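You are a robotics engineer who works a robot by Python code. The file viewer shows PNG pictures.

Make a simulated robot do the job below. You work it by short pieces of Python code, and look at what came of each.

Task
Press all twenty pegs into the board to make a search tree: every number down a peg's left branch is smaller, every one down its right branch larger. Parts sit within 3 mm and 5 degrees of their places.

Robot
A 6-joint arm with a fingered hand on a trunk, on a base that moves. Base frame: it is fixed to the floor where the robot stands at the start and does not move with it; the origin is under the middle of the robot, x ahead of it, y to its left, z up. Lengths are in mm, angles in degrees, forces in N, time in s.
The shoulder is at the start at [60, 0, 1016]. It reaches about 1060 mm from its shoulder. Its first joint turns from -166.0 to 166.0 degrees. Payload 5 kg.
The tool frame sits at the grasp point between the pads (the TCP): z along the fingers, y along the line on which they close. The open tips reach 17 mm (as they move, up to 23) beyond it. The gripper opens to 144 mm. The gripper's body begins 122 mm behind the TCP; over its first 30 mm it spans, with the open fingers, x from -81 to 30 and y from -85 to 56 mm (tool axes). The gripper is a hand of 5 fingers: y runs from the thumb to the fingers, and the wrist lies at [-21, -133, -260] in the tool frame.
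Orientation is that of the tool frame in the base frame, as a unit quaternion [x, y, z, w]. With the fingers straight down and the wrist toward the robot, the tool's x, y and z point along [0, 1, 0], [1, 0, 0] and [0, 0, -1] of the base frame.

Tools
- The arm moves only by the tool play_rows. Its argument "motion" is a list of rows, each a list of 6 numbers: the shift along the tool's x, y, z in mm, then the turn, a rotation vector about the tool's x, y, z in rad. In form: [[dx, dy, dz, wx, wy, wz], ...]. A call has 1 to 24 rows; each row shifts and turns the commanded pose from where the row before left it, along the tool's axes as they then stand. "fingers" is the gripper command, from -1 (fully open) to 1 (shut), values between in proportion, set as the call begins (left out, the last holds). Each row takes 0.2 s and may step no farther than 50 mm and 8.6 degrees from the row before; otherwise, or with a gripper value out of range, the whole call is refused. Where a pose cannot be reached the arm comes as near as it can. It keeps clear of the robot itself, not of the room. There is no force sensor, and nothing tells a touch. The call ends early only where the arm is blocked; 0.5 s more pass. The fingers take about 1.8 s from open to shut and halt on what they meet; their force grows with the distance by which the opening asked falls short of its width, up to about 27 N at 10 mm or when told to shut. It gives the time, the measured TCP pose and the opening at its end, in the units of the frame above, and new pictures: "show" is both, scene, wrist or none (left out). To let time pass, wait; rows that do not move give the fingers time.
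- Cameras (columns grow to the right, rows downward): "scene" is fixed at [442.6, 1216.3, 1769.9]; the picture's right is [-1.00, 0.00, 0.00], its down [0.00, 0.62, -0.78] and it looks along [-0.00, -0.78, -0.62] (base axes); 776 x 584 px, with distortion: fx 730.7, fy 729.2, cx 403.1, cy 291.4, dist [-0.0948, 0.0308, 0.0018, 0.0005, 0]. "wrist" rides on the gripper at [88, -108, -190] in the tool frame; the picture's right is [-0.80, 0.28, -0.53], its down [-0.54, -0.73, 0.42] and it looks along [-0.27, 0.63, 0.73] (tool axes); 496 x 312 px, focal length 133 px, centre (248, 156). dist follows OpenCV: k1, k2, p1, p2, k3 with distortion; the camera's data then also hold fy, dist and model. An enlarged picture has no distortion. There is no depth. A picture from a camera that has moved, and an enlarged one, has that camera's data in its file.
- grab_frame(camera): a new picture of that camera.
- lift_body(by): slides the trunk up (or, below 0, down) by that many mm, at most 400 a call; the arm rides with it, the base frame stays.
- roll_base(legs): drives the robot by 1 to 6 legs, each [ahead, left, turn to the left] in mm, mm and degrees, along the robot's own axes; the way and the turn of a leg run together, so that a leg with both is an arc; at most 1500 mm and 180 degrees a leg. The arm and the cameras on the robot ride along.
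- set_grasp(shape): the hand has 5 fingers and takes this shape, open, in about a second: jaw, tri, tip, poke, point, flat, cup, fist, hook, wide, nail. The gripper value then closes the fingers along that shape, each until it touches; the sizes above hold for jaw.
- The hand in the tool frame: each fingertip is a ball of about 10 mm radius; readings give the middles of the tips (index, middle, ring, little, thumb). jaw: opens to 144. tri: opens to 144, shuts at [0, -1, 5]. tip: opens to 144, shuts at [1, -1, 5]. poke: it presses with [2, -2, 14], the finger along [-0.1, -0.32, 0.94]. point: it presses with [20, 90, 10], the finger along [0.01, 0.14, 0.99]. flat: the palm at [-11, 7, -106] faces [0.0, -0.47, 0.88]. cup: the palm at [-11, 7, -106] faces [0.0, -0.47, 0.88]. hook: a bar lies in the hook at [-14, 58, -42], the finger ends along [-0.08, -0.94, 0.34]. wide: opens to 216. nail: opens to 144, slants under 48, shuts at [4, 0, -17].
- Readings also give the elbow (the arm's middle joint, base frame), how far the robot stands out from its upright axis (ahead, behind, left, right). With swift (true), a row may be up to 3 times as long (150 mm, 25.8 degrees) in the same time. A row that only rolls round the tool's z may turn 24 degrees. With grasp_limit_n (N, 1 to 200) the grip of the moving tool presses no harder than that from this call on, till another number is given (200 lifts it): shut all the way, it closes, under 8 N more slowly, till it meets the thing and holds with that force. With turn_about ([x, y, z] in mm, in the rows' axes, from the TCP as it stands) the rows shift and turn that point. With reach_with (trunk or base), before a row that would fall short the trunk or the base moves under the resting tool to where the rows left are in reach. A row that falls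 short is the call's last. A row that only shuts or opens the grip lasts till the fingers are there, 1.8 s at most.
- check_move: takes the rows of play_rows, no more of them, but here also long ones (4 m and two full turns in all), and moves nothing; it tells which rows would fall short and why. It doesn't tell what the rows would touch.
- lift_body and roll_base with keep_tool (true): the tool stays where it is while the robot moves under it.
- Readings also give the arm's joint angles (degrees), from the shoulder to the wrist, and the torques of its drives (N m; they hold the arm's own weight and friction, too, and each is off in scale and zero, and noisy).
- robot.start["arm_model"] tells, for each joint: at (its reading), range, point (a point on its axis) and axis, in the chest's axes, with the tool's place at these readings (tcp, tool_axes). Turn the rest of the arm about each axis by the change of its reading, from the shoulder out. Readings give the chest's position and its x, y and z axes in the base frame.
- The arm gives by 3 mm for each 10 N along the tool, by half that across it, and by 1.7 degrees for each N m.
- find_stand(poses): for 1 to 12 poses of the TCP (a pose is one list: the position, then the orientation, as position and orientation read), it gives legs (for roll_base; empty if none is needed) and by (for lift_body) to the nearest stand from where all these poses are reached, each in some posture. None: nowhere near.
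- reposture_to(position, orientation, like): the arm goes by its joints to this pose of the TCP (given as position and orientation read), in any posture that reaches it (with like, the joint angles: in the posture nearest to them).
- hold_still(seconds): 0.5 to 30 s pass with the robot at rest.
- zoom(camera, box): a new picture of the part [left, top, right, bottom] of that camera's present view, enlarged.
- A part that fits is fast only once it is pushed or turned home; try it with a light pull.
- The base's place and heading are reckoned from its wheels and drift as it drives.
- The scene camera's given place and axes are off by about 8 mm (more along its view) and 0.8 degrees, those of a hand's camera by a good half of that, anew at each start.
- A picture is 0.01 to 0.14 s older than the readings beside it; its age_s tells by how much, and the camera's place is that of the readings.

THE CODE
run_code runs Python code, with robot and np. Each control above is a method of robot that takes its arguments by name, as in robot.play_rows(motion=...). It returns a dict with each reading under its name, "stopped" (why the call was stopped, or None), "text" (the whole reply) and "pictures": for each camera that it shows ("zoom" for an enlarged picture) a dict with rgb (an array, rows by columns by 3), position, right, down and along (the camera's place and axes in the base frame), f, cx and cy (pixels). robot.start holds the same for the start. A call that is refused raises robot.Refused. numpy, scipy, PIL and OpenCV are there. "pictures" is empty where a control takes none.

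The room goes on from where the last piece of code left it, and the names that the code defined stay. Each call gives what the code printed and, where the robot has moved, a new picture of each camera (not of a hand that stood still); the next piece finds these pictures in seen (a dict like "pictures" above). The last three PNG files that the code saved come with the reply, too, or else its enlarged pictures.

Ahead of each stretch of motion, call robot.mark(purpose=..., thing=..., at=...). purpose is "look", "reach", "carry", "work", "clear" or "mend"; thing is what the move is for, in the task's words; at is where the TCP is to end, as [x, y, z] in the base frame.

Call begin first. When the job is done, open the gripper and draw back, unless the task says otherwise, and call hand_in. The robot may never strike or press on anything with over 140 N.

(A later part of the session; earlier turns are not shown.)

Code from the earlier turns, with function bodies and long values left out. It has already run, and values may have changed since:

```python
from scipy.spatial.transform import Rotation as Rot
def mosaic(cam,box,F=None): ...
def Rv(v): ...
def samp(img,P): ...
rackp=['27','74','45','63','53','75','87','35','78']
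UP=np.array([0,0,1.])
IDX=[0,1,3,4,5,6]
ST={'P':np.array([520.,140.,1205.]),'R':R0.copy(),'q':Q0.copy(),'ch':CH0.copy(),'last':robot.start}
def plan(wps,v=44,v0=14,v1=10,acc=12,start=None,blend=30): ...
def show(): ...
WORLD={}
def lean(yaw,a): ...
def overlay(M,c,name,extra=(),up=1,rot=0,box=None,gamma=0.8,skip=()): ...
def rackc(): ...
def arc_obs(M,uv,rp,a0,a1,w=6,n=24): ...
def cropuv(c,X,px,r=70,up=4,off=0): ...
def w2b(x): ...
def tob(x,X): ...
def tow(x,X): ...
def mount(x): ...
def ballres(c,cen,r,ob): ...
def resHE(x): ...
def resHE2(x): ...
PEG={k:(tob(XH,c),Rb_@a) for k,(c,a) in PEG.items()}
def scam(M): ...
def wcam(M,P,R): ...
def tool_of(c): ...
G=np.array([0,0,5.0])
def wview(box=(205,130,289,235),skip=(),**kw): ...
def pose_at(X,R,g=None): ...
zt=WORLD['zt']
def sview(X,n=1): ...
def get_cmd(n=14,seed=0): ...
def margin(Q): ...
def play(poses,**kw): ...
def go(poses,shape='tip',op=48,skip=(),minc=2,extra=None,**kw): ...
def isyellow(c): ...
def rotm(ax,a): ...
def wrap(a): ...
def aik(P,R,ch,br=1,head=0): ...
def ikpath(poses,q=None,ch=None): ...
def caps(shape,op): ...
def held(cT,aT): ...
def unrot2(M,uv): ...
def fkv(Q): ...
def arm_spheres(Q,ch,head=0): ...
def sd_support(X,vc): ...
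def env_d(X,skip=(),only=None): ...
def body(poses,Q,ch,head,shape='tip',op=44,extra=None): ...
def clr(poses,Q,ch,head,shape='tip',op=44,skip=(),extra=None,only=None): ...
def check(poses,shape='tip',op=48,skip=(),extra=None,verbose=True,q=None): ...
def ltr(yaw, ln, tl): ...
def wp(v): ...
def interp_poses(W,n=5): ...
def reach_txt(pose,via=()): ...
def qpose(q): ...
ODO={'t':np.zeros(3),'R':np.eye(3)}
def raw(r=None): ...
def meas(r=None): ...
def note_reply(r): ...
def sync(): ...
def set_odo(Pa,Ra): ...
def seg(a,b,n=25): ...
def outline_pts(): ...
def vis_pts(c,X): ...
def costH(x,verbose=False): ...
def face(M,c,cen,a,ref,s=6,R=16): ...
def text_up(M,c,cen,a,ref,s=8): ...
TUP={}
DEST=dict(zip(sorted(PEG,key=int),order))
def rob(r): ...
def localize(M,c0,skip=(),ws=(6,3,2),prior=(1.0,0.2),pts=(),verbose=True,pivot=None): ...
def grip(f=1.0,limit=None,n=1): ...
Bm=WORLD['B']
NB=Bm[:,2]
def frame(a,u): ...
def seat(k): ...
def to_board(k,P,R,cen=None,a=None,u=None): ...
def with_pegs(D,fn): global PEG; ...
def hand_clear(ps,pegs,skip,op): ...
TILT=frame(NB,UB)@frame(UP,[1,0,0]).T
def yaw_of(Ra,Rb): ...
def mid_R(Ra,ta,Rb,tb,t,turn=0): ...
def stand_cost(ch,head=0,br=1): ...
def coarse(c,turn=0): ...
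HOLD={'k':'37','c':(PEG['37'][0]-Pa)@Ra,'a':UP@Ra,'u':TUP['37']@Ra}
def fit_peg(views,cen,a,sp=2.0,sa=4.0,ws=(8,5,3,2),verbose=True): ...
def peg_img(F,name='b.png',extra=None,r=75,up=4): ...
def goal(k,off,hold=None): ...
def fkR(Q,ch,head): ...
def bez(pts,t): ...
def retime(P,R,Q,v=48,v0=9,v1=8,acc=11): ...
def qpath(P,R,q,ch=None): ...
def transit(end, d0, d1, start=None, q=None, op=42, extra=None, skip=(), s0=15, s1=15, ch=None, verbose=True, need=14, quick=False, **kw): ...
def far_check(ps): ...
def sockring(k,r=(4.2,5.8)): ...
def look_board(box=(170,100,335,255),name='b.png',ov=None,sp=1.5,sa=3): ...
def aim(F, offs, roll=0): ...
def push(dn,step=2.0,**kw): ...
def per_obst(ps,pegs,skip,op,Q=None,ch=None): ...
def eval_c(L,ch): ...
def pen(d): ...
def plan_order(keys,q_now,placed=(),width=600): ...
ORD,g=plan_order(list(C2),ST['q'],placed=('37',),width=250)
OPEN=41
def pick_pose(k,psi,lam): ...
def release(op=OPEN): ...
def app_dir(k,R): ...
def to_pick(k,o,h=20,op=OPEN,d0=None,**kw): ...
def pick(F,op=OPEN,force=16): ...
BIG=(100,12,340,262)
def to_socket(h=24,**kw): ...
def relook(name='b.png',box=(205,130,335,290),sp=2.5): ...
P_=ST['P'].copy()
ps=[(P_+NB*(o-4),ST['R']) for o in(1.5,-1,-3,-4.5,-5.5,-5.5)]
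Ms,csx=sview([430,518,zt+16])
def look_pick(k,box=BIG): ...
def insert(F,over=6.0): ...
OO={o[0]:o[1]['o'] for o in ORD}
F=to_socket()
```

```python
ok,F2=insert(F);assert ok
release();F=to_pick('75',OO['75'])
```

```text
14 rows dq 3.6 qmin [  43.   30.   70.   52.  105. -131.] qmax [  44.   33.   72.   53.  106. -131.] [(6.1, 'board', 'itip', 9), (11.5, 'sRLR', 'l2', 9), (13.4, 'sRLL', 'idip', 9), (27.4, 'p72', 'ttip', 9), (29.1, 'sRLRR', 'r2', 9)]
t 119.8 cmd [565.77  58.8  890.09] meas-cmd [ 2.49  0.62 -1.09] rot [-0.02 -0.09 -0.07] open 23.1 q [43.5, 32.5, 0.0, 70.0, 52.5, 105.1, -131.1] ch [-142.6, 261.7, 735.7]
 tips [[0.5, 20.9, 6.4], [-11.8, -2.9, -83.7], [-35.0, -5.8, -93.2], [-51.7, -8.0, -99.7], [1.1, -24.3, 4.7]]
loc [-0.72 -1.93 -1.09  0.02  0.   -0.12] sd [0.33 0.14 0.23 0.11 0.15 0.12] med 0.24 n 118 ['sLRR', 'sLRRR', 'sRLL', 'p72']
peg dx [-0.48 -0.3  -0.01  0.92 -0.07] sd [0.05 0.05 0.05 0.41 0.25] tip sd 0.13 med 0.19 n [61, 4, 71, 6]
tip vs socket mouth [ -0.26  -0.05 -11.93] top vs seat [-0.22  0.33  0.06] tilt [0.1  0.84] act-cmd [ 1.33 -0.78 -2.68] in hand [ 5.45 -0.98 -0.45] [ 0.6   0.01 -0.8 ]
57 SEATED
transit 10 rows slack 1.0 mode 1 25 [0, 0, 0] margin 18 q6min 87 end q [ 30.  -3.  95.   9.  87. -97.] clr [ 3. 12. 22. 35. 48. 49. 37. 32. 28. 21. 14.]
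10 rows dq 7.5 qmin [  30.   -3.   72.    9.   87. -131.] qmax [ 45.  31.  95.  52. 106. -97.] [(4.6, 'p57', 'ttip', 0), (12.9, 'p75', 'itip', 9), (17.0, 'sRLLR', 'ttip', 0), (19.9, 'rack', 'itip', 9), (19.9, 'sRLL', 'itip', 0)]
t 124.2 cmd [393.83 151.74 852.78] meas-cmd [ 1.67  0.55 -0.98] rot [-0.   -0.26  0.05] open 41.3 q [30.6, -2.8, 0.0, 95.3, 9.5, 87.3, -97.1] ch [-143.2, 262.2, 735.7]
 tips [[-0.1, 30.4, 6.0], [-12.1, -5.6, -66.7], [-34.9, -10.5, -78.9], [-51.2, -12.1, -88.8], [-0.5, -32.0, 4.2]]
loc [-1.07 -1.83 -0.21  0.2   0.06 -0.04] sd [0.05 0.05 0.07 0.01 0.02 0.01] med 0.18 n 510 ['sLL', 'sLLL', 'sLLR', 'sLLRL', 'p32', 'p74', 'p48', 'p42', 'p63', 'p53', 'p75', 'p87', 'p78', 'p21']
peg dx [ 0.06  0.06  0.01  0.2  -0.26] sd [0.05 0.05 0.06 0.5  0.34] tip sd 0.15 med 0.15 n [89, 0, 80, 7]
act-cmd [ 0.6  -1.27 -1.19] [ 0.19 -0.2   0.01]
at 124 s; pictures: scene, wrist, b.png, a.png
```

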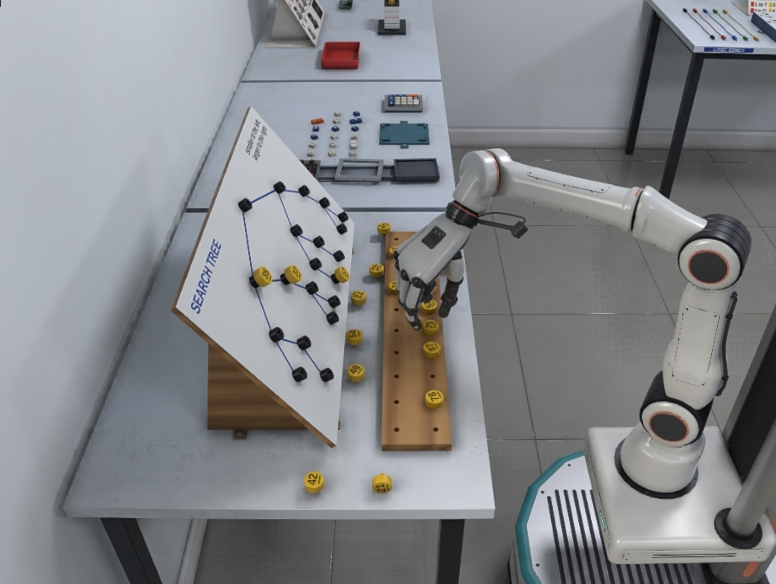

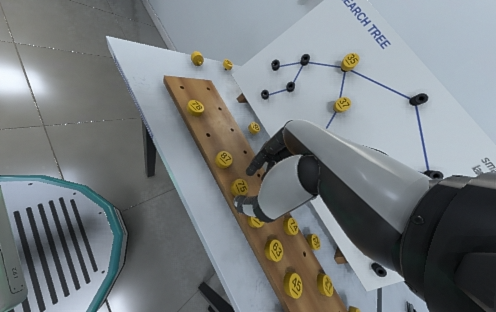

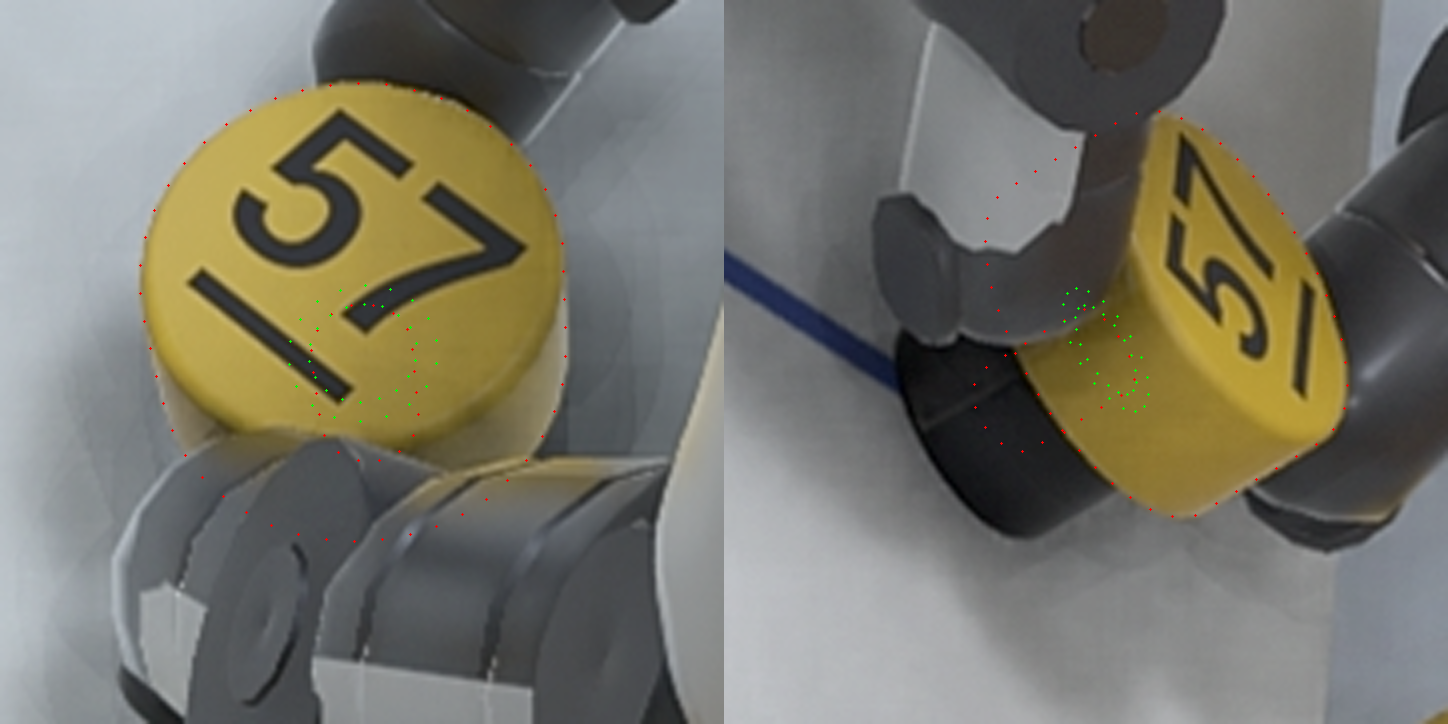

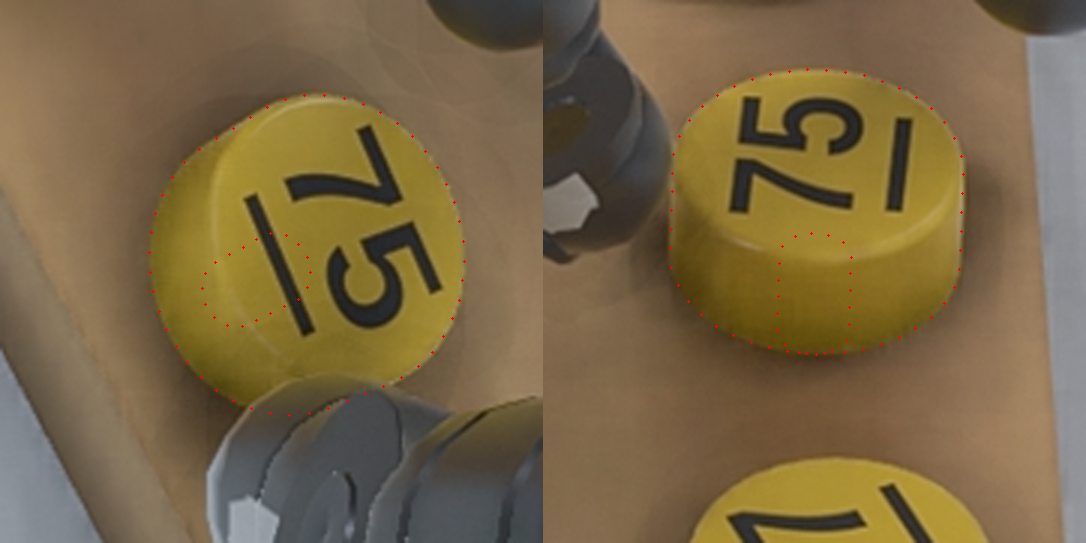

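```python
DEPR=4.2
def pick_pose(k,psi,lam):
    cen,a=PEG[k]
    if k in('21','57'):
        R=Rv(np.radians(psi)*a)@lean(np.degrees(np.arctan2(a[1],a[0]))-90,lam);return pose_at(cen-6.0*a,R,G)
    R=Rot.align_vectors([a],[UP])[0].as_matrix()@lean(psi,lam);dep=DEPR if k in rackp else (4.0 if k=='92' else 6.0)
    return pose_at(cen-dep*a,R,G)
def pick(F,op=OPEN,force=16):
    k=HOLD['next'];assert np.linalg.norm(F['x'][:3])<1.5 and np.linalg.norm(F['Pa']-ST['P'])<4
    P,R=pick_pose(k,*HOLD['o']);tg=P-(F['Pa']-ST['P']);d=HOLD['d'];L=np.linalg.norm(ST['P']-tg);e0=meas()[0]-ST['P']
    ps=plan([(tg+d*L*0.55,R)+(5,),(tg,R)],v=10,v0=7,v1=2.5,acc=3.5)
    robot.mark(purpose='reach',thing='peg '+k,at=tg.tolist());go(ps,op=op,minc=-2.5);print('drift in descent',meas()[0]-ST['P']-e0,ST['last']['fingertips'][::4]);grip(1.0,force,5);show()
    Pa=P;Ra=F['Ra'];cen,a=PEG.pop(k);HOLD.update(k=k,c=(cen-Pa)@Ra,a=a@Ra,u=TUP[k]@Ra,was=(cen,a))
    tips=np.array(ST['last']['fingertips']);w=tips[0,1]-tips[4,1];print('pinch width',round(w,1))
    M=mosaic('wrist',(205,157,289,210));F=fit_peg([(M,wcam(M,np.zeros(3),np.eye(3)))],HOLD['c'],HOLD['a'],sp=0.9,sa=3);HOLD['c'],HOLD['a']=F['c'],F['a'];print('in hand',F['c'],F['a']);HOLD['img']=peg_img(F,'b.png',r=80,up=3)
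    assert 43<w<53 and np.abs(F['x'][:3]).max()<3 and np.abs(F['x'][3:]).max()<8
    return F
F=pick(F)
F=to_socket()
```

```text
4 rows dq 1.1 qmin [ 30.  -3.  96.  10.  84. -97.] qmax [ 30.  -3.  98.  11.  86. -97.] [(0.6, 'rack', 'itip', 3), (5.7, 'p75', 'ttip', 2), (18.5, 'table', 'itip', 3), (23.2, 'p87', 'idip', 3), (27.3, 'p53', 'ttip', 2)]
drift in descent [ 0.8  -0.47  2.61] [[-0.1, 29.6, 5.8], [-0.5, -32.0, 4.2]]
t 126.7 cmd [393.23 153.01 833.47] meas-cmd [2.56 0.28 2.13] rot [ 0.15 -0.46 -0.05] open 24.6 q [30.6, -3.1, 0.0, 98.1, 11.3, 84.5, -97.6] ch [-144.6, 262.3, 736.3]
 tips [[0.1, 23.3, 5.6], [-11.4, -6.1, -72.5], [-35.7, -10.1, -82.8], [-51.1, -10.4, -92.1], [0.3, -23.4, 3.9]]
pinch width 46.7
peg dx [0.53 0.26 1.13 1.75 1.71] sd [0.21 0.3  0.52 0.84 1.04] tip sd 0.63 med 0.22 n [64, 2]
in hand [0.35 0.44 1.94] [-0.03  0.03 -1.  ]
transit 13 rows slack 1.0 mode 1 25 [0, 0, 0] margin 17 q6min 78 end q [  42.   33.   47.   60.   78. -133.] clr [-12.  11.  30.  54.  88.  70.  70.  58.  41.  24.  14.]
13 rows dq 7.4 qmin [  30.   -3.   47.    9.   78. -133.] qmax [ 42.  33.  97.  60.  87. -97.] [(-6.2, 'rack', 'held', 0), (11.8, 'sR', 'held', 12), (11.8, 'table', 'held', 0), (25.2, 'p87', 'itip', 0), (26.0, 'board', 'held', 12)]
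t 130.5 cmd [ 652.52  -27.54 1059.56] meas-cmd [ 0.81 -1.88  0.74] rot [-0.   -0.17 -0.04] open 23.6 q [41.7, 33.1, 0.0, 46.2, 60.4, 78.8, -133.4] ch [-143.8, 262.0, 735.4]
 tips [[0.1, 23.3, 5.6], [-12.1, -3.8, -82.5], [-35.4, -7.5, -92.3], [-51.8, -6.5, -100.0], [0.3, -23.4, 3.9]]
loc [-0.09 -0.61 -1.31  0.08 -0.13  0.32] sd [0.12 0.05 0.06 0.01 0.04 0.02] med 0.18 n 325 ['s0', 'sLL', 'sLLL', 'sLLR', 'sLRR', 'sRL', 'sRLL', 'sRLR', 'sRR', 'p37', 'p35']
peg dx [ 1.58 -0.12 -0.19 -1.54 -0.52] sd [0.07 0.08 0.06 0.41 0.41] tip sd 0.17 med 0.44 n [58, 1, 47, 18]
tip vs socket mouth [2.32 1.36 9.72] top vs seat [ 2.67  0.53 21.71] tilt [ 0.78 -1.85] act-cmd [ 2.49 -0.07 -0.89] in hand [-0.14  0.7   3.37] [-0.02  0.01 -1.  ]
text angle -1.2707317603276356
at 131 s; pictures: scene, wrist, b.png, c.png
```

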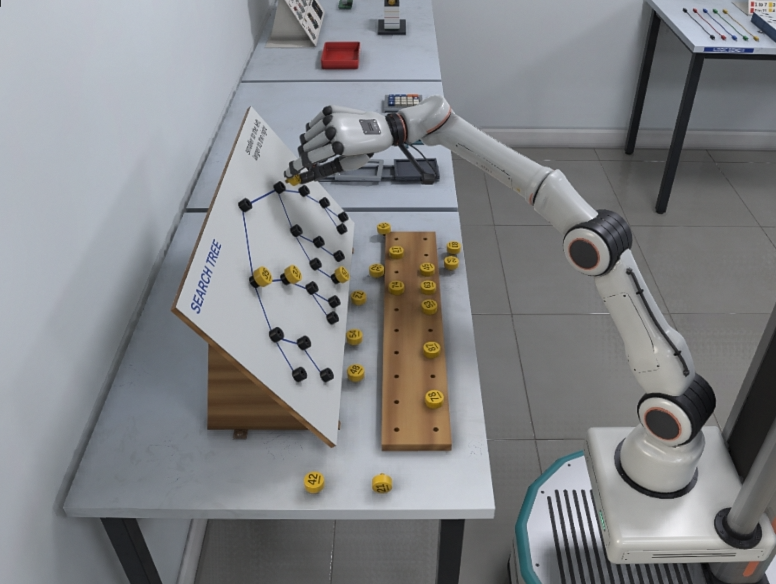

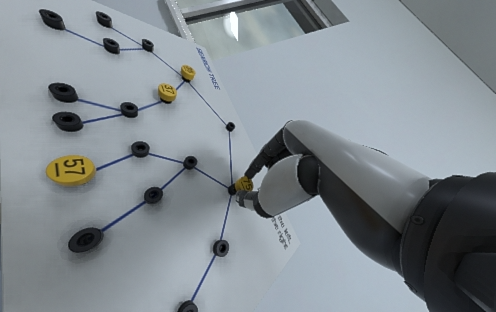

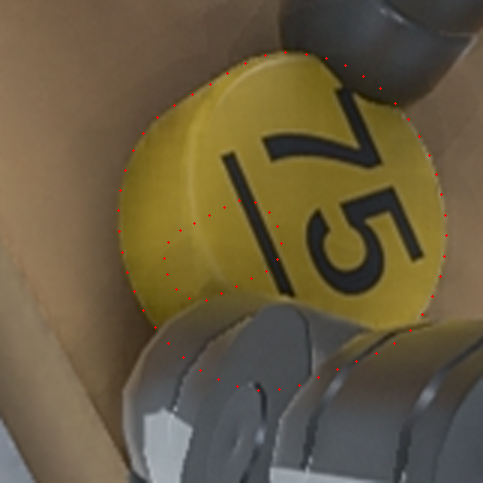

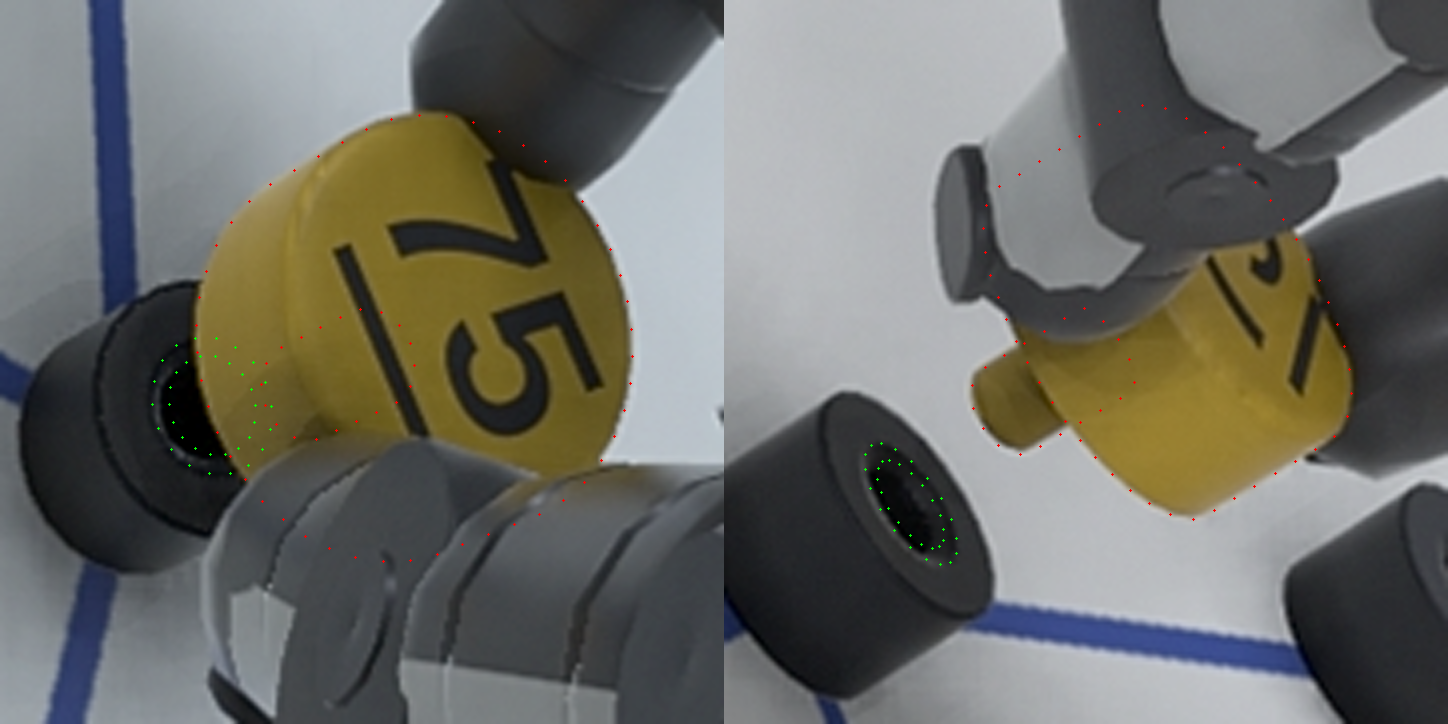

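```python
DEPR=2.3
ok,F2=insert(F);assert ok
release();F=to_pick('72',OO['72'])
```

```text
14 rows dq 3.5 qmin [  40.   34.   41.   57.   77. -131.] qmax [  41.   37.   44.   57.   79. -131.] [(11.0, 'board', 'itip', 9), (46.5, 'sRR', 'tmid', 9), (78.1, 'sRL', 'itip', 9), (84.1, 'suppR', 'ttip', 9), (93.7, 'sRLR', 'tmid', 9)]
t 133.6 cmd [ 669.05  -24.62 1047.45] meas-cmd [ 1.88 -0.2   0.95] rot [-0.1  -0.06  0.02] open 24.0 q [40.2, 36.0, 0.0, 41.8, 57.2, 77.9, -131.0] ch [-143.4, 261.8, 735.4]
 tips [[0.1, 22.7, 6.0], [-12.1, -3.8, -82.5], [-35.4, -7.5, -92.3], [-51.8, -6.5, -100.0], [0.3, -23.4, 3.9]]
loc [-0.  0.  0.  0.  0. -0.] sd [1.2 1.2 1.2 0.2 0.2 0.2] med 9 n 6 []
peg dx [ 0.09 -0.18 -0.12 -1.66  0.88] sd [0.13 0.07 0.06 0.81 0.53] tip sd 0.25 med 0.31 n [62, 0, 33, 0]
tip vs socket mouth [ -1.63   2.31 -11.08] top vs seat [-2.18  1.66  0.91] tilt [-1.21 -1.42] act-cmd [ 0.22  1.86 -0.99] in hand [-0.05  0.47  3.52] [ 0.01 -0.   -1.  ]
75 NOT SEATED
Traceback (most recent call last):
  File "code85", line 2, in <module>
    ok,F2=insert(F);assert ok
                           ^^
AssertionError
at 134 s; pictures: scene, wrist, b.png
```

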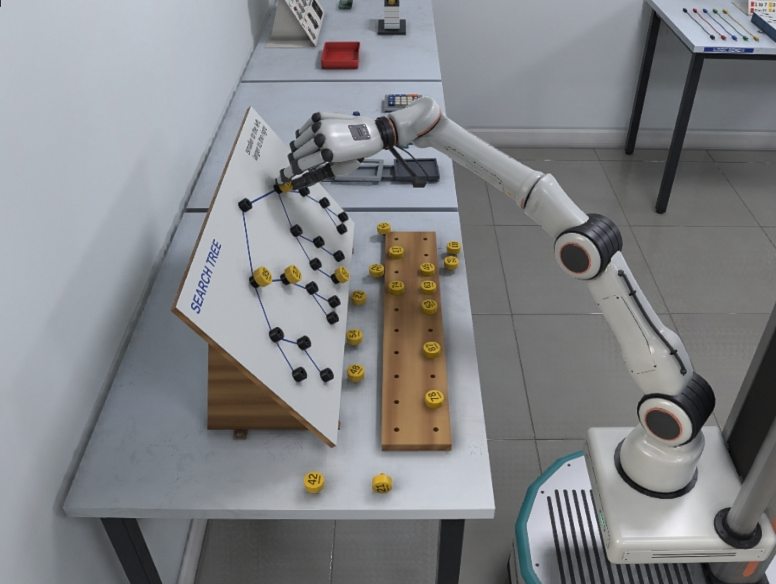

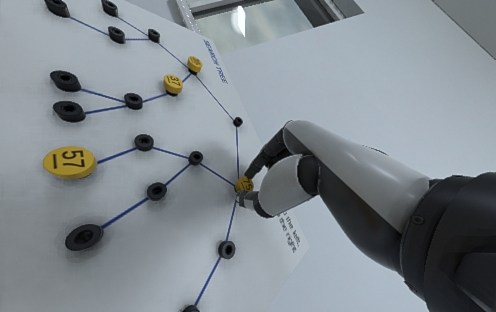

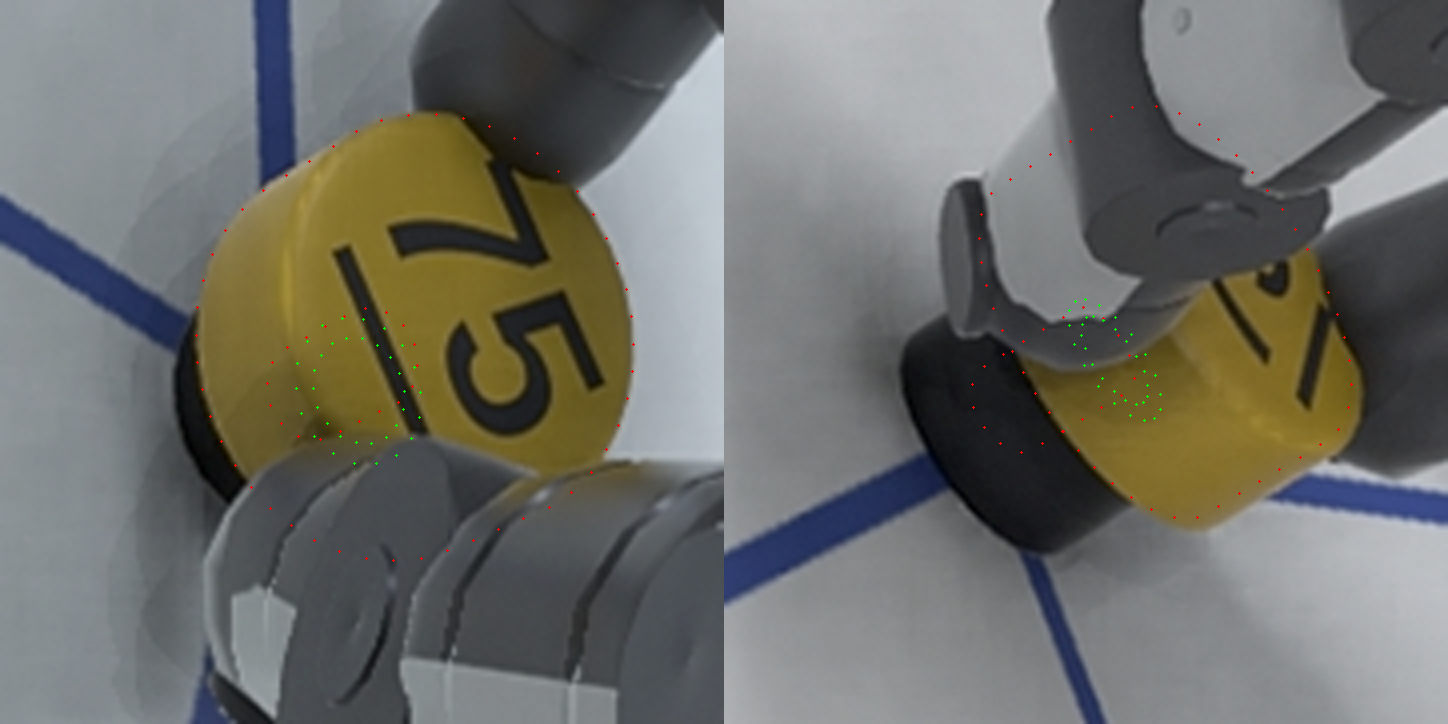

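```python
def edges(img,p,N,kind,w=5):
    t=np.arange(-w-4,w+4.01,0.25);C=samp(img,p[:,None]+N[:,None]*t[None,:,None]);out=[];ok=[]
    ins=isyellow(C) if kind=='peg' else (C.max(-1)<68)&(C[...,2]<C[...,0]+22)
    for i in range(len(p)):
        tr=np.where(ins[i,:-1]&~ins[i,1:])[0];tr=tr[(tr>=14)&(tr<len(t)-16)]
        tr=[j for j in tr if ins[i,j-12:j].mean()>0.7 and not ins[i,j+4:j+14].any()]
        if not len(tr): out.append(p[i]);ok.append(False);continue
        j=min(tr,key=lambda j:abs(t[j]));ci=C[i,j-11:j-5].mean(0);co=C[i,j+8:j+14].mean(0);d=co-ci
        if np.linalg.norm(d)<22 or (kind!='peg' and (co.min()<72 or np.linalg.norm(d)<60 or co[2]>co[0]+30)) or co.max()<1: out.append(p[i]);ok.append(False);continue
        f=(C[i,j-8:j+12]-ci)@d/(d@d);k=np.where((f[:-1]<0.5)&(f[1:]>=0.5))[0]
        if not len(k): out.append(p[i]);ok.append(False);continue
        k=k[np.argmin(abs(k-9))];tt=t[j-8+k]+0.25*(0.5-f[k])/(f[k+1]-f[k]);out.append(p[i]+N[i]*tt);ok.append(True)
    return np.array(out),np.array(ok)
def look_board(box=BIG,name='b.png',ov=None,sp=1.5,sa=3):
    k=HOLD['k'];M=mosaic('wrist',box);c,OB=localize(M,wcam(M,*meas()),ws=(12,6,3,2),prior=(1.5,0.2));Pa,Ra=tool_of(c)
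    Ms,csx=sview(Pa+Ra@HOLD['c']);F=fit_peg([(M,c),(Ms,csx)],Pa+Ra@HOLD['c'],Ra@HOLD['a'],sp,sa);F.update(Pa=Pa,Ra=Ra,nloc=len(OB))
    tip=(F['c']-26*F['a']-WORLD['sock'][DEST[k]])@Bm;F['tip']=tip;F['tilt']=np.degrees(F['a']@Bm[:,:2]);F['top']=(F['c']-seat(k))@Bm
    print('tip vs socket mouth',tip,'top vs seat',F['top'],'tilt',F['tilt'],'act-cmd',(Pa-ST['P'])@Bm,'in hand',(F['c']-Pa)@Ra,F['a']@Ra)
    peg_img(F,name,extra=sockring(k),r=90)
    if ov: overlay(M,c,ov)
    assert len(OB)>=3,'few landmarks'
    return F
def relook(name='b.png',box=BIG,sp=2.5,**kw):
    F=look_board(box,name,sp=sp,sa=4,**kw);HOLD['c'],HOLD['a']=(F['c']-F['Pa'])@F['Ra'],F['a']@F['Ra'];return F
F2=relook(ov='a.png')
```

```text
loc [-0.43 -1.75 -2.55  0.09 -0.21  0.15] sd [0.11 0.04 0.06 0.01 0.04 0.02] med 0.2 n 319 ['s0', 'sLL', 'sLLR', 'sLRR', 'sRL', 'sRLL', 'sRLR', 'sRR', 'p37', 'p35']
peg dx [ 0.14 -0.    0.1   0.85 -1.06] sd [0.08 0.07 0.05 0.53 0.4 ] tip sd 0.18 med 0.26 n [62, 0, 53, 2]
tip vs socket mouth [ -0.34  -0.05 -12.24] top vs seat [-0.33 -0.41 -0.24] tilt [ 0.03 -0.79] act-cmd [ 1.96 -0.49 -2.08] in hand [-0.31  0.58  3.58] [-0.01 -0.   -1.  ]
at 134 s; pictures: b.png, a.png
```

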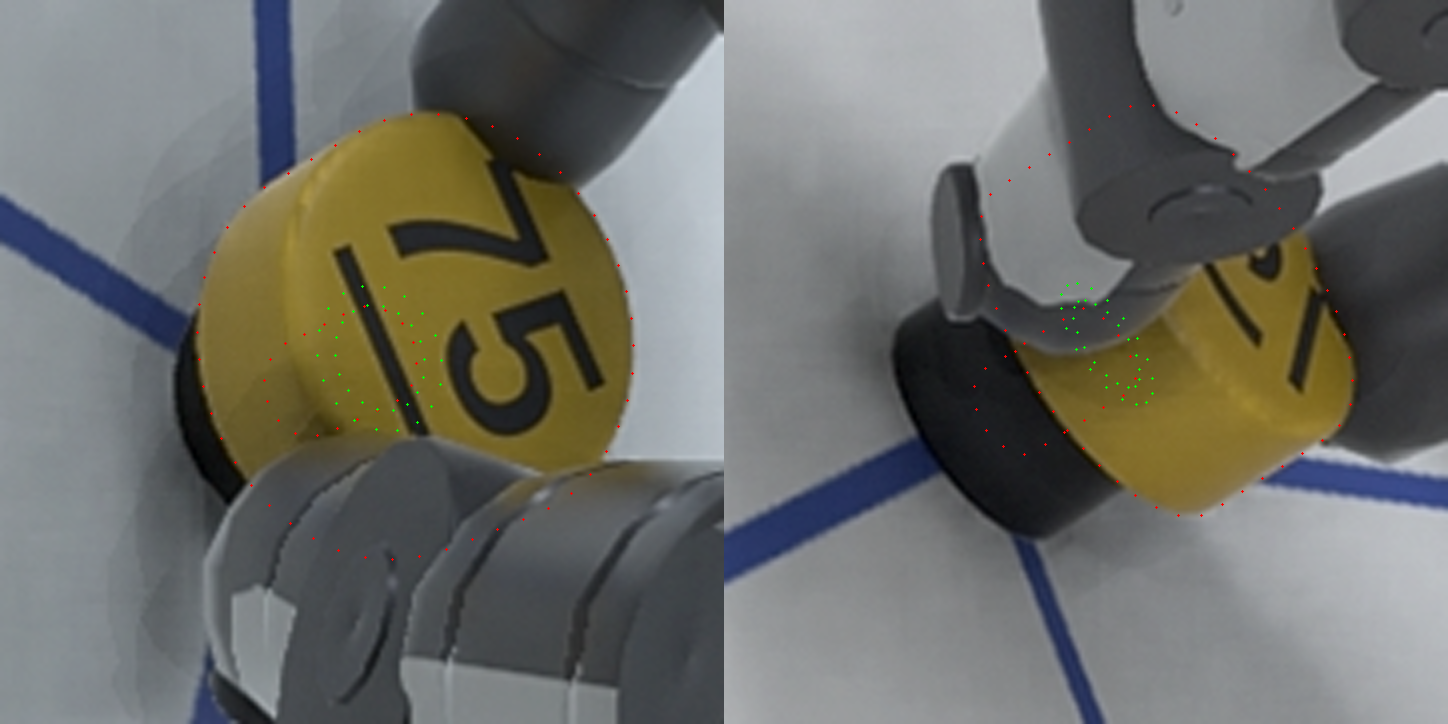

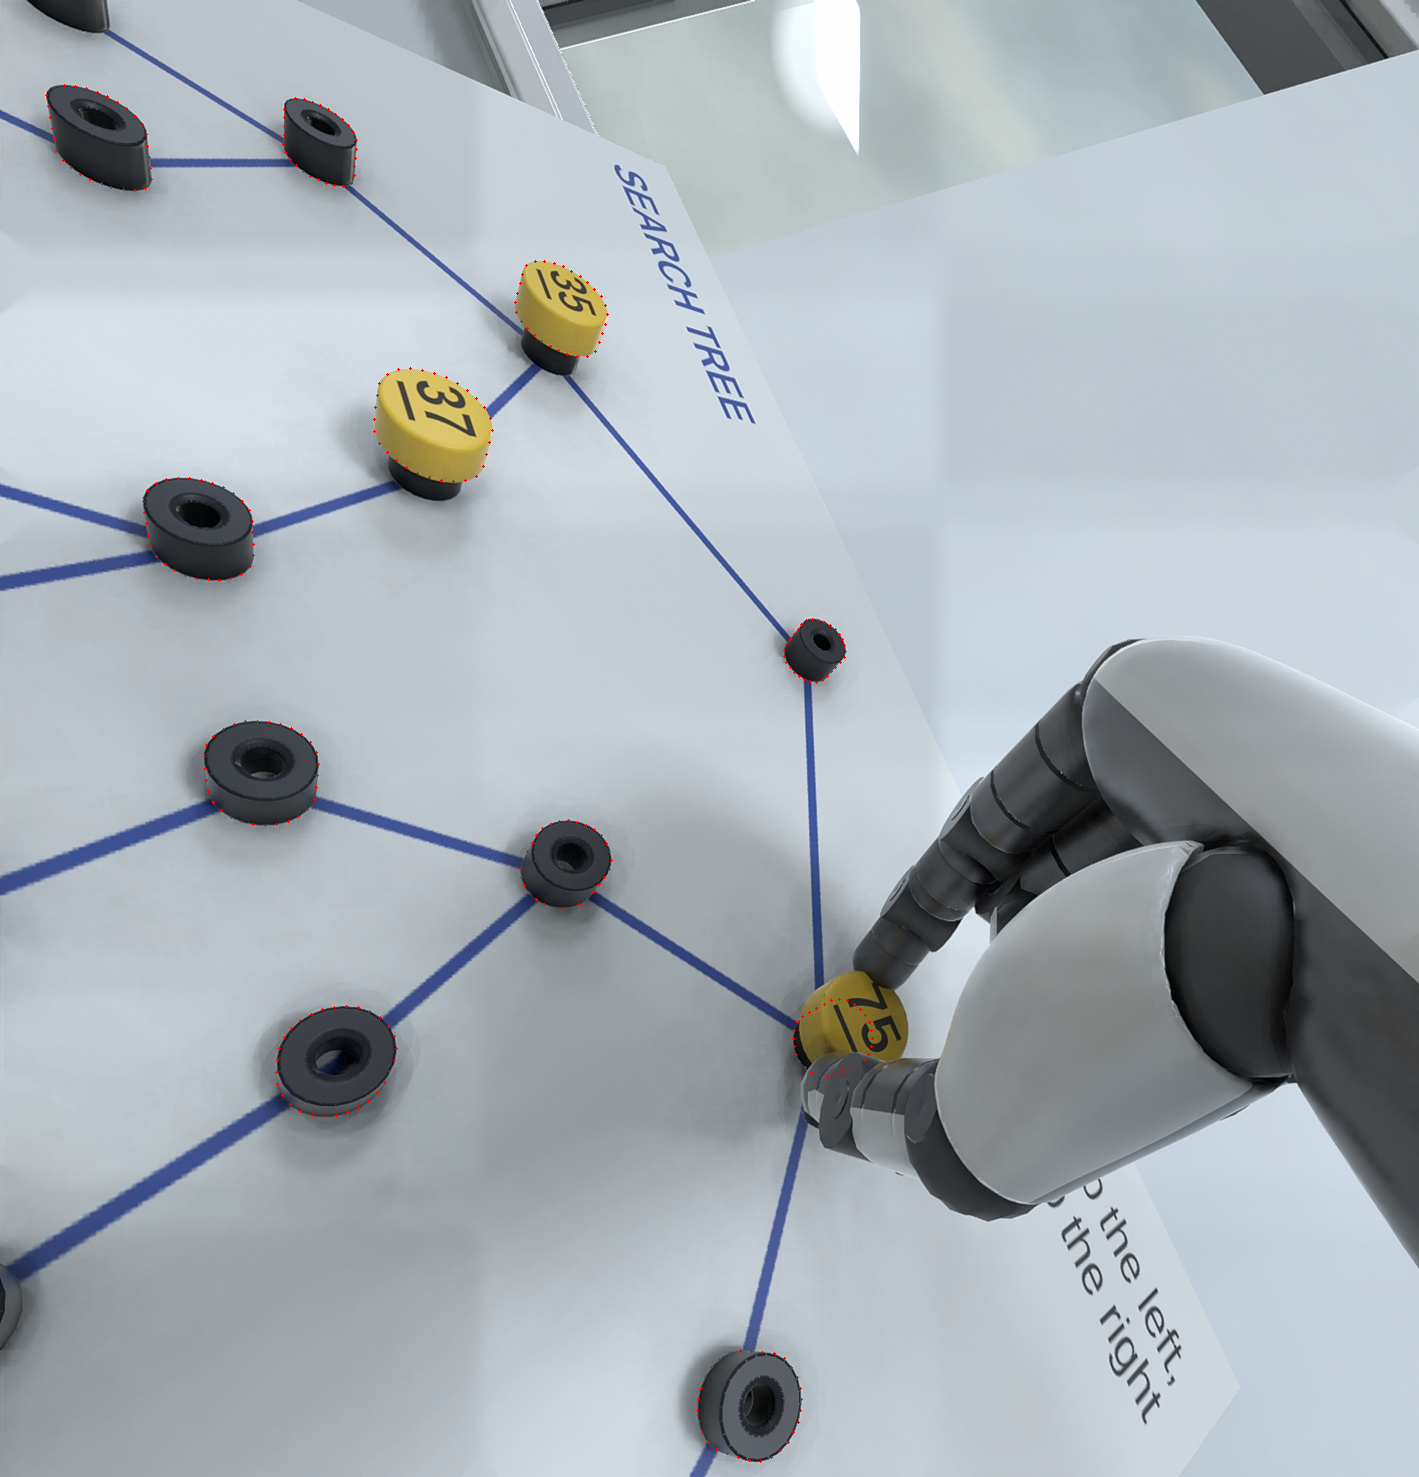

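```python
ODO['t']=ODO['t']+[-0.5,-1.1,-0.8];ST['P']=ST['P']+[0.4,-1.4,-0.8]
def look_pick(k,box=BIG):
    M=mosaic('wrist',box);c,OB=localize(M,wcam(M,*meas()),ws=(12,6,3,2),prior=(1.5,0.2));Pa,Ra=tool_of(c)
    Ms,csx=sview(PEG[k][0]);F=fit_peg([(M,c),(Ms,csx)],*PEG[k],sp=1,sa=2);F.update(Pa=Pa,Ra=Ra,nloc=len(OB));print('act-cmd',Pa-ST['P'],np.degrees(Rot.from_matrix(Ra@ST['R'].T).as_rotvec()));peg_img(F,'a.png',r=90,up=3);assert len(OB)>=3;return F
release();F=to_pick('72',OO['72'])
P,R=pick_pose('72',*OO['72']);print(clr([(P,R)],None,None,0,op=41)[:4])
```

```text
transit 11 rows slack 0.2 mode 1 25 [-50, 0, 50] margin 11 q6min 78 end q [  34.   34.   49.    0.  121. -161.] clr [ 6. 16. 26. 42. 57. 59. 50. 24. 14. 21. 12.]
11 rows dq 8.6 qmin [  34.   31.   39.    0.   78. -161.] qmax [  43.   35.   50.   57.  122. -130.] [(8.8, 'p75', 'itip', 0), (10.8, 'p72', 'itip', 10), (13.0, 'p57', 'r2', 10), (13.8, 'board', 'itip', 10), (21.4, 'sR', 'itip', 0)]
t 138.8 cmd [530.97  52.75 843.07] meas-cmd [ 0.09 -0.01 -0.77] rot [0.14 0.05 0.23] open 40.3 q [33.8, 34.3, 0.0, 48.6, 0.1, 121.7, -161.6] ch [-143.8, 262.1, 735.4]
 tips [[-0.2, 31.2, 6.0], [-11.6, -6.5, -66.9], [-35.1, -10.1, -78.0], [-52.5, -12.2, -86.8], [0.9, -31.6, 4.8]]
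loc [ 0.4  -0.14  1.23  0.15 -0.04 -0.01] sd [0.03 0.03 0.07 0.01 0.02 0.01] med 0.27 n 520 ['sLL', 'sLLL', 'sLLR', 'sLLRL', 'sRLR', 'p32', 'p74', 'p72', 'p54', 'p48', 'p42', 'p45', 'p63', 'p53', 'p87', 'p78', 'p21']
peg dx [-0.14 -0.2  -0.13  0.56  0.36] sd [0.06 0.05 0.06 0.39 0.41] tip sd 0.15 med 0.18 n [95, 2, 50, 0]
act-cmd [ 0.48 -0.15  0.45] [0.29 0.01 0.21]
[(-5.4, 'p57', 'l2', 0), (5.9, 'p72', 'ttip', 0), (9.3, 'sRLLR', 'l2', 0), (9.5, 'table', 'itip', 0)]
at 139 s; pictures: scene, wrist, a.png
```

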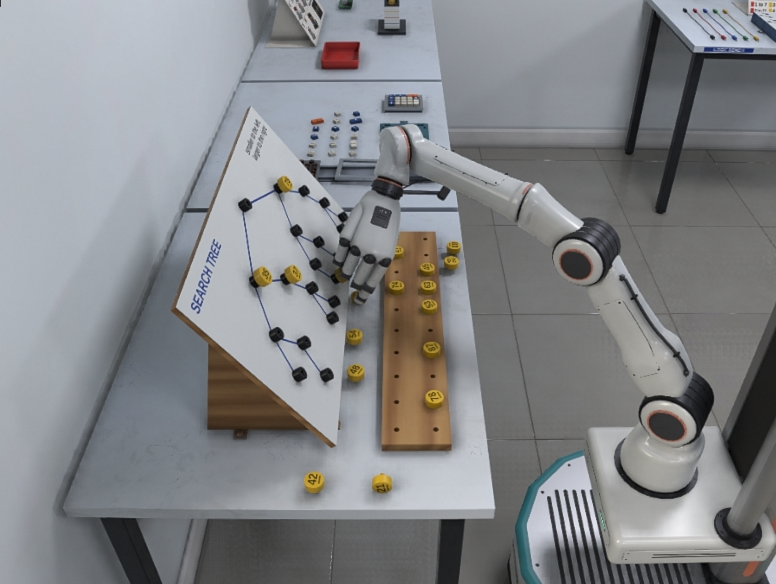

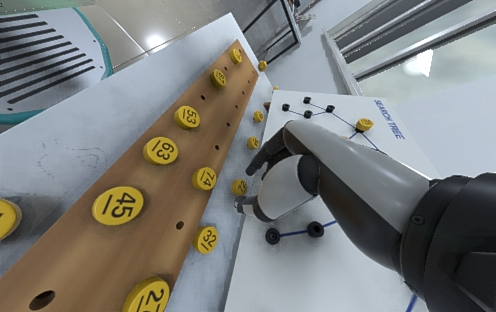

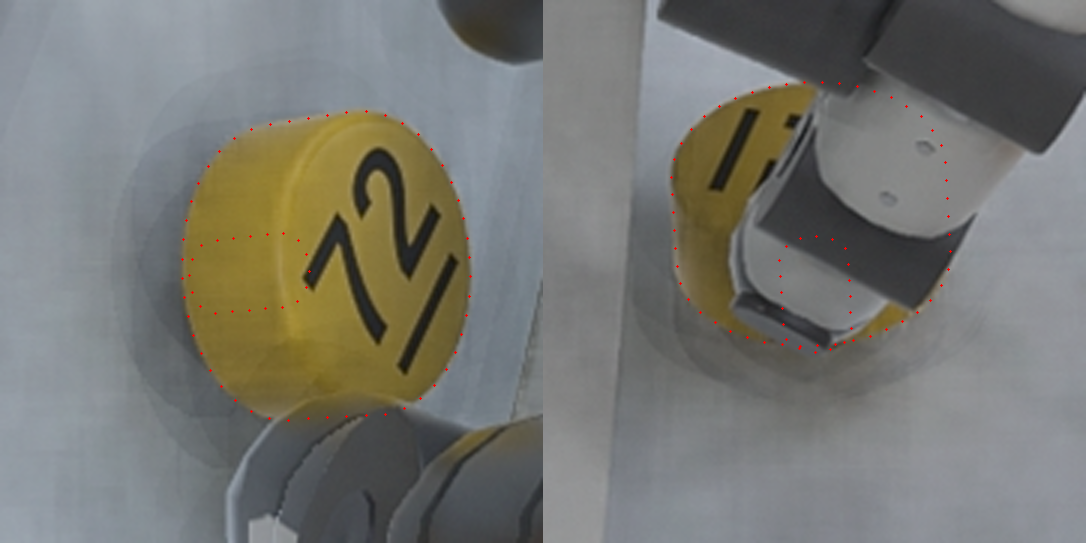

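```python
def eval_opt(k,o,op=41):
    pk=pick_pose(k,*o);pb=to_board(k,*pk);y=yaw_of(pk[1],TILT.T@pb[1]);c=dict(pk=pk,pb=pb,bow=False);out=[]
    others={j:v for j,v in PEG.items() if j!=k}
    a=with_pegs(others,lambda:[t for t in clr([pk],None,None,0,op=op) if not(t[1] in('table','rack') and t[2] in('itip','ttip'))][0]);b=with_pegs(others,lambda:clr([(pb[0]-NB,pb[1])],None,None,0,op=op,skip=('s'+DEST[k],))[0])
    return a[:3],b[:3],aik(*pk,ST['ch'],1,ST['head'])[0,IDX].round(),aik(*pb,ST['ch'],1,ST['head'])[0,IDX].round()
for ps in(75,85,95):
    for l in(26,30,34,38): print((ps,l),*eval_opt('72',(ps,l)))
```

```text
(75, 26) (-0.7, 'p57', 'r2') (10.7, 'board', 'itip') [  34.   23.   69.   15.   96. -152.] [ 14.  19.  62. -54.  79.  68.]
(75, 30) (3.7, 'p57', 'r2') (10.7, 'board', 'itip') [  34.   20.   74.   19.   91. -154.] [ 14.  23.  55. -56.  86.  61.]
(75, 34) (6.2, 'board', 'itip') (10.7, 'board', 'itip') [  35.   17.   79.   23.   87. -157.] [ 14.  28.  47. -59.  94.  54.]
(75, 38) (6.5, 'board', 'itip') (10.7, 'board', 'itip') [  35.   15.   84.   28.   83. -161.] [ 13.  34.  36. -64. 104.  46.]
(85, 26) (2.3, 'p57', 'l2') (10.7, 'board', 'itip') [  34.   29.   61.    9.  109. -163.] [ 13.  15.  70. -57.  68.  70.]
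(85, 30) (7.6, 'p57', 'r2') (10.7, 'board', 'itip') [  35.   26.   66.   14.  104. -166.] [ 12.  18.  64. -59.  75.  65.]
(85, 34) (11.1, 'board', 'itip') (10.7, 'board', 'itip') [  36.   23.   72.   18.   99. -168.] [ 12.  22.  58. -61.  82.  59.]
(85, 38) (11.1, 'board', 'itip') (10.7, 'board', 'itip') [  37.   21.   76.   23.   95. -172.] [ 11.  26.  51. -64.  90.  52.]
(95, 26) (4.9, 'p57', 'l2') (10.7, 'board', 'itip') [  34.   36.   51.    1.  123. -176.] [ 12.  11.  78. -62.  59.  74.]
(95, 30) (9.9, 'p57', 'r2') (10.7, 'board', 'itip') [  35.   32.   57.    7.  118. -177.] [ 11.  14.  73. -63.  65.  68.]
(95, 34) (10.3, 'board', 'ttip') (10.7, 'board', 'itip') [  36.   29.   62.   11.  113. -180.] [ 10.  17.  68. -65.  71.  63.]
(95, 38) (10.4, 'board', 'ttip') (10.7, 'board', 'itip') [ 37.  27.  67.  16. 109. 177.] [ 10.  20.  63. -68.  78.  58.]
at 139 s; pictures: none, as the robot has not moved
```

```python
def descend(F,op=OPEN,v=10):
    k=HOLD['next'];assert np.linalg.norm(F['x'][:3])<1.5 and np.linalg.norm(F['Pa']-ST['P'])<4
    P,R=pick_pose(k,*HOLD['o']);tg=P-(F['Pa']-ST['P']);d=HOLD['d'];L=np.linalg.norm(ST['P']-tg);e0=meas()[0]-ST['P']
    ps=plan([(tg+d*L*0.55,R)+(5,),(tg,R)],v=v,v0=7,v1=2.5,acc=3.5 if v<=10 else 5)
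    robot.mark(purpose='reach',thing='peg '+k,at=tg.tolist());go(ps,op=op,minc=-2.5);print('drift in descent',meas()[0]-ST['P']-e0,ST['last']['fingertips'][::4])
def centring(F):
    k=HOLD['next'];F2=look_pick(k);cen,a=PEG[k];P,R=pick_pose(k,*HOLD['o']);e=(F2['Pa']-P)@R;print('off the planned pinch (tool axes)',e);return F2,e
def close(F,force=16,Pa=None):
    k=HOLD['next'];P,R=pick_pose(k,*HOLD['o']);grip(1.0,force,5);show()
    Pa=P if Pa is None else Pa;Ra=R;cen,a=PEG.pop(k);HOLD.update(k=k,c=(cen-Pa)@Ra,a=a@Ra,u=TUP[k]@Ra,was=(cen,a))
    tips=np.array(ST['last']['fingertips']);w=tips[0,1]-tips[4,1];print('pinch width',round(w,1))
    M=mosaic('wrist',(205,157,289,210));F=fit_peg([(M,wcam(M,np.zeros(3),np.eye(3)))],HOLD['c'],HOLD['a'],sp=0.9,sa=3);HOLD['c'],HOLD['a']=F['c'],F['a'];print('in hand',F['c'],F['a']);HOLD['img']=peg_img(F,'b.png',r=80,up=3)
    assert 43<w<53 and np.abs(F['x'][:3]).max()<3 and np.abs(F['x'][3:]).max()<9
    return F
def pick(F,op=OPEN,force=16):
    k=HOLD['next'];descend(F,op)
    if k in rackp: return close(F,force)
    F2,e=centring(F);assert abs(e[0])<2.2 and abs(e[1])<2.2 and abs(e[2])<2.5
    return close(F2,force,F2['Pa'])
def to_pick(k,o,h=20,op=OPEN,d0=None,**kw):
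    P,R=pick_pose(k,*o);d=app_dir(k,R);h=30 if k in('21','57') else h;hov=(P+h*d,R);ev=eval_opt(k,o,op);print('option',ev);assert min(ev[0][0],ev[1][0])>2
    T=transit(hov,NB if d0 is None else d0,d,op=op,s0=18,s1=6,v0=10,v1=9,**kw);assert T and T['slack']>-1.5 and far_check(T['ps'])
    robot.mark(purpose='reach',thing='peg '+k,at=hov[0].tolist());go(T['ps'],op=op,minc=1);show();HOLD.clear();HOLD.update(next=k,o=o,d=d)
    return look_pick(k)
HOLD['o']=(83,32);print(eval_opt('72',HOLD['o']))
descend(F,v=20);F2,e=centring(F)
```

```text
((9.0, 'p57', 'r2'), (10.7, 'board', 'itip'), array([  35.,   23.,   71.,   17.,   99., -165.]), array([ 12.,  21.,  59., -59.,  81.,  61.]))
8 rows dq 4.8 qmin [  34.   23.   51.    2.   99. -165.] qmax [  36.   33.   71.   17.  119. -161.] [(5.8, 'p72', 'ttip', 7), (9.0, 'table', 'itip', 7), (9.2, 'p57', 'r2', 7), (9.4, 'board', 'itip', 5), (23.8, 'sRLLR', 'r2', 7)]
drift in descent [ 0.5  -1.83  1.09] [[-0.2, 31.2, 6.0], [0.9, -31.6, 4.8]]
loc [-0.41  1.14 -0.76  0.06  0.01  0.1 ] sd [0.03 0.03 0.05 0.01 0.02 0.01] med 0.25 n 555 ['sLL', 'sLLL', 'sLLR', 'sLLRL', 'sRLR', 'sRLRR', 'p32', 'p74', 'p72', 'p54', 'p48', 'p42', 'p45', 'p63', 'p53', 'p87', 'p78', 'p21']
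peg dx [-0.17 -0.12 -0.12  0.36  0.2 ] sd [0.1  0.08 0.08 0.31 0.4 ] tip sd 0.17 med 0.37 n [88, 7, 18, 0]
act-cmd [ 0.18 -0.7  -0.44] [-0.06  0.01  0.  ]
off the planned pinch (tool axes) [ 0.67 -0.58  0.63]
at 141 s; pictures: scene, wrist, a.png
```

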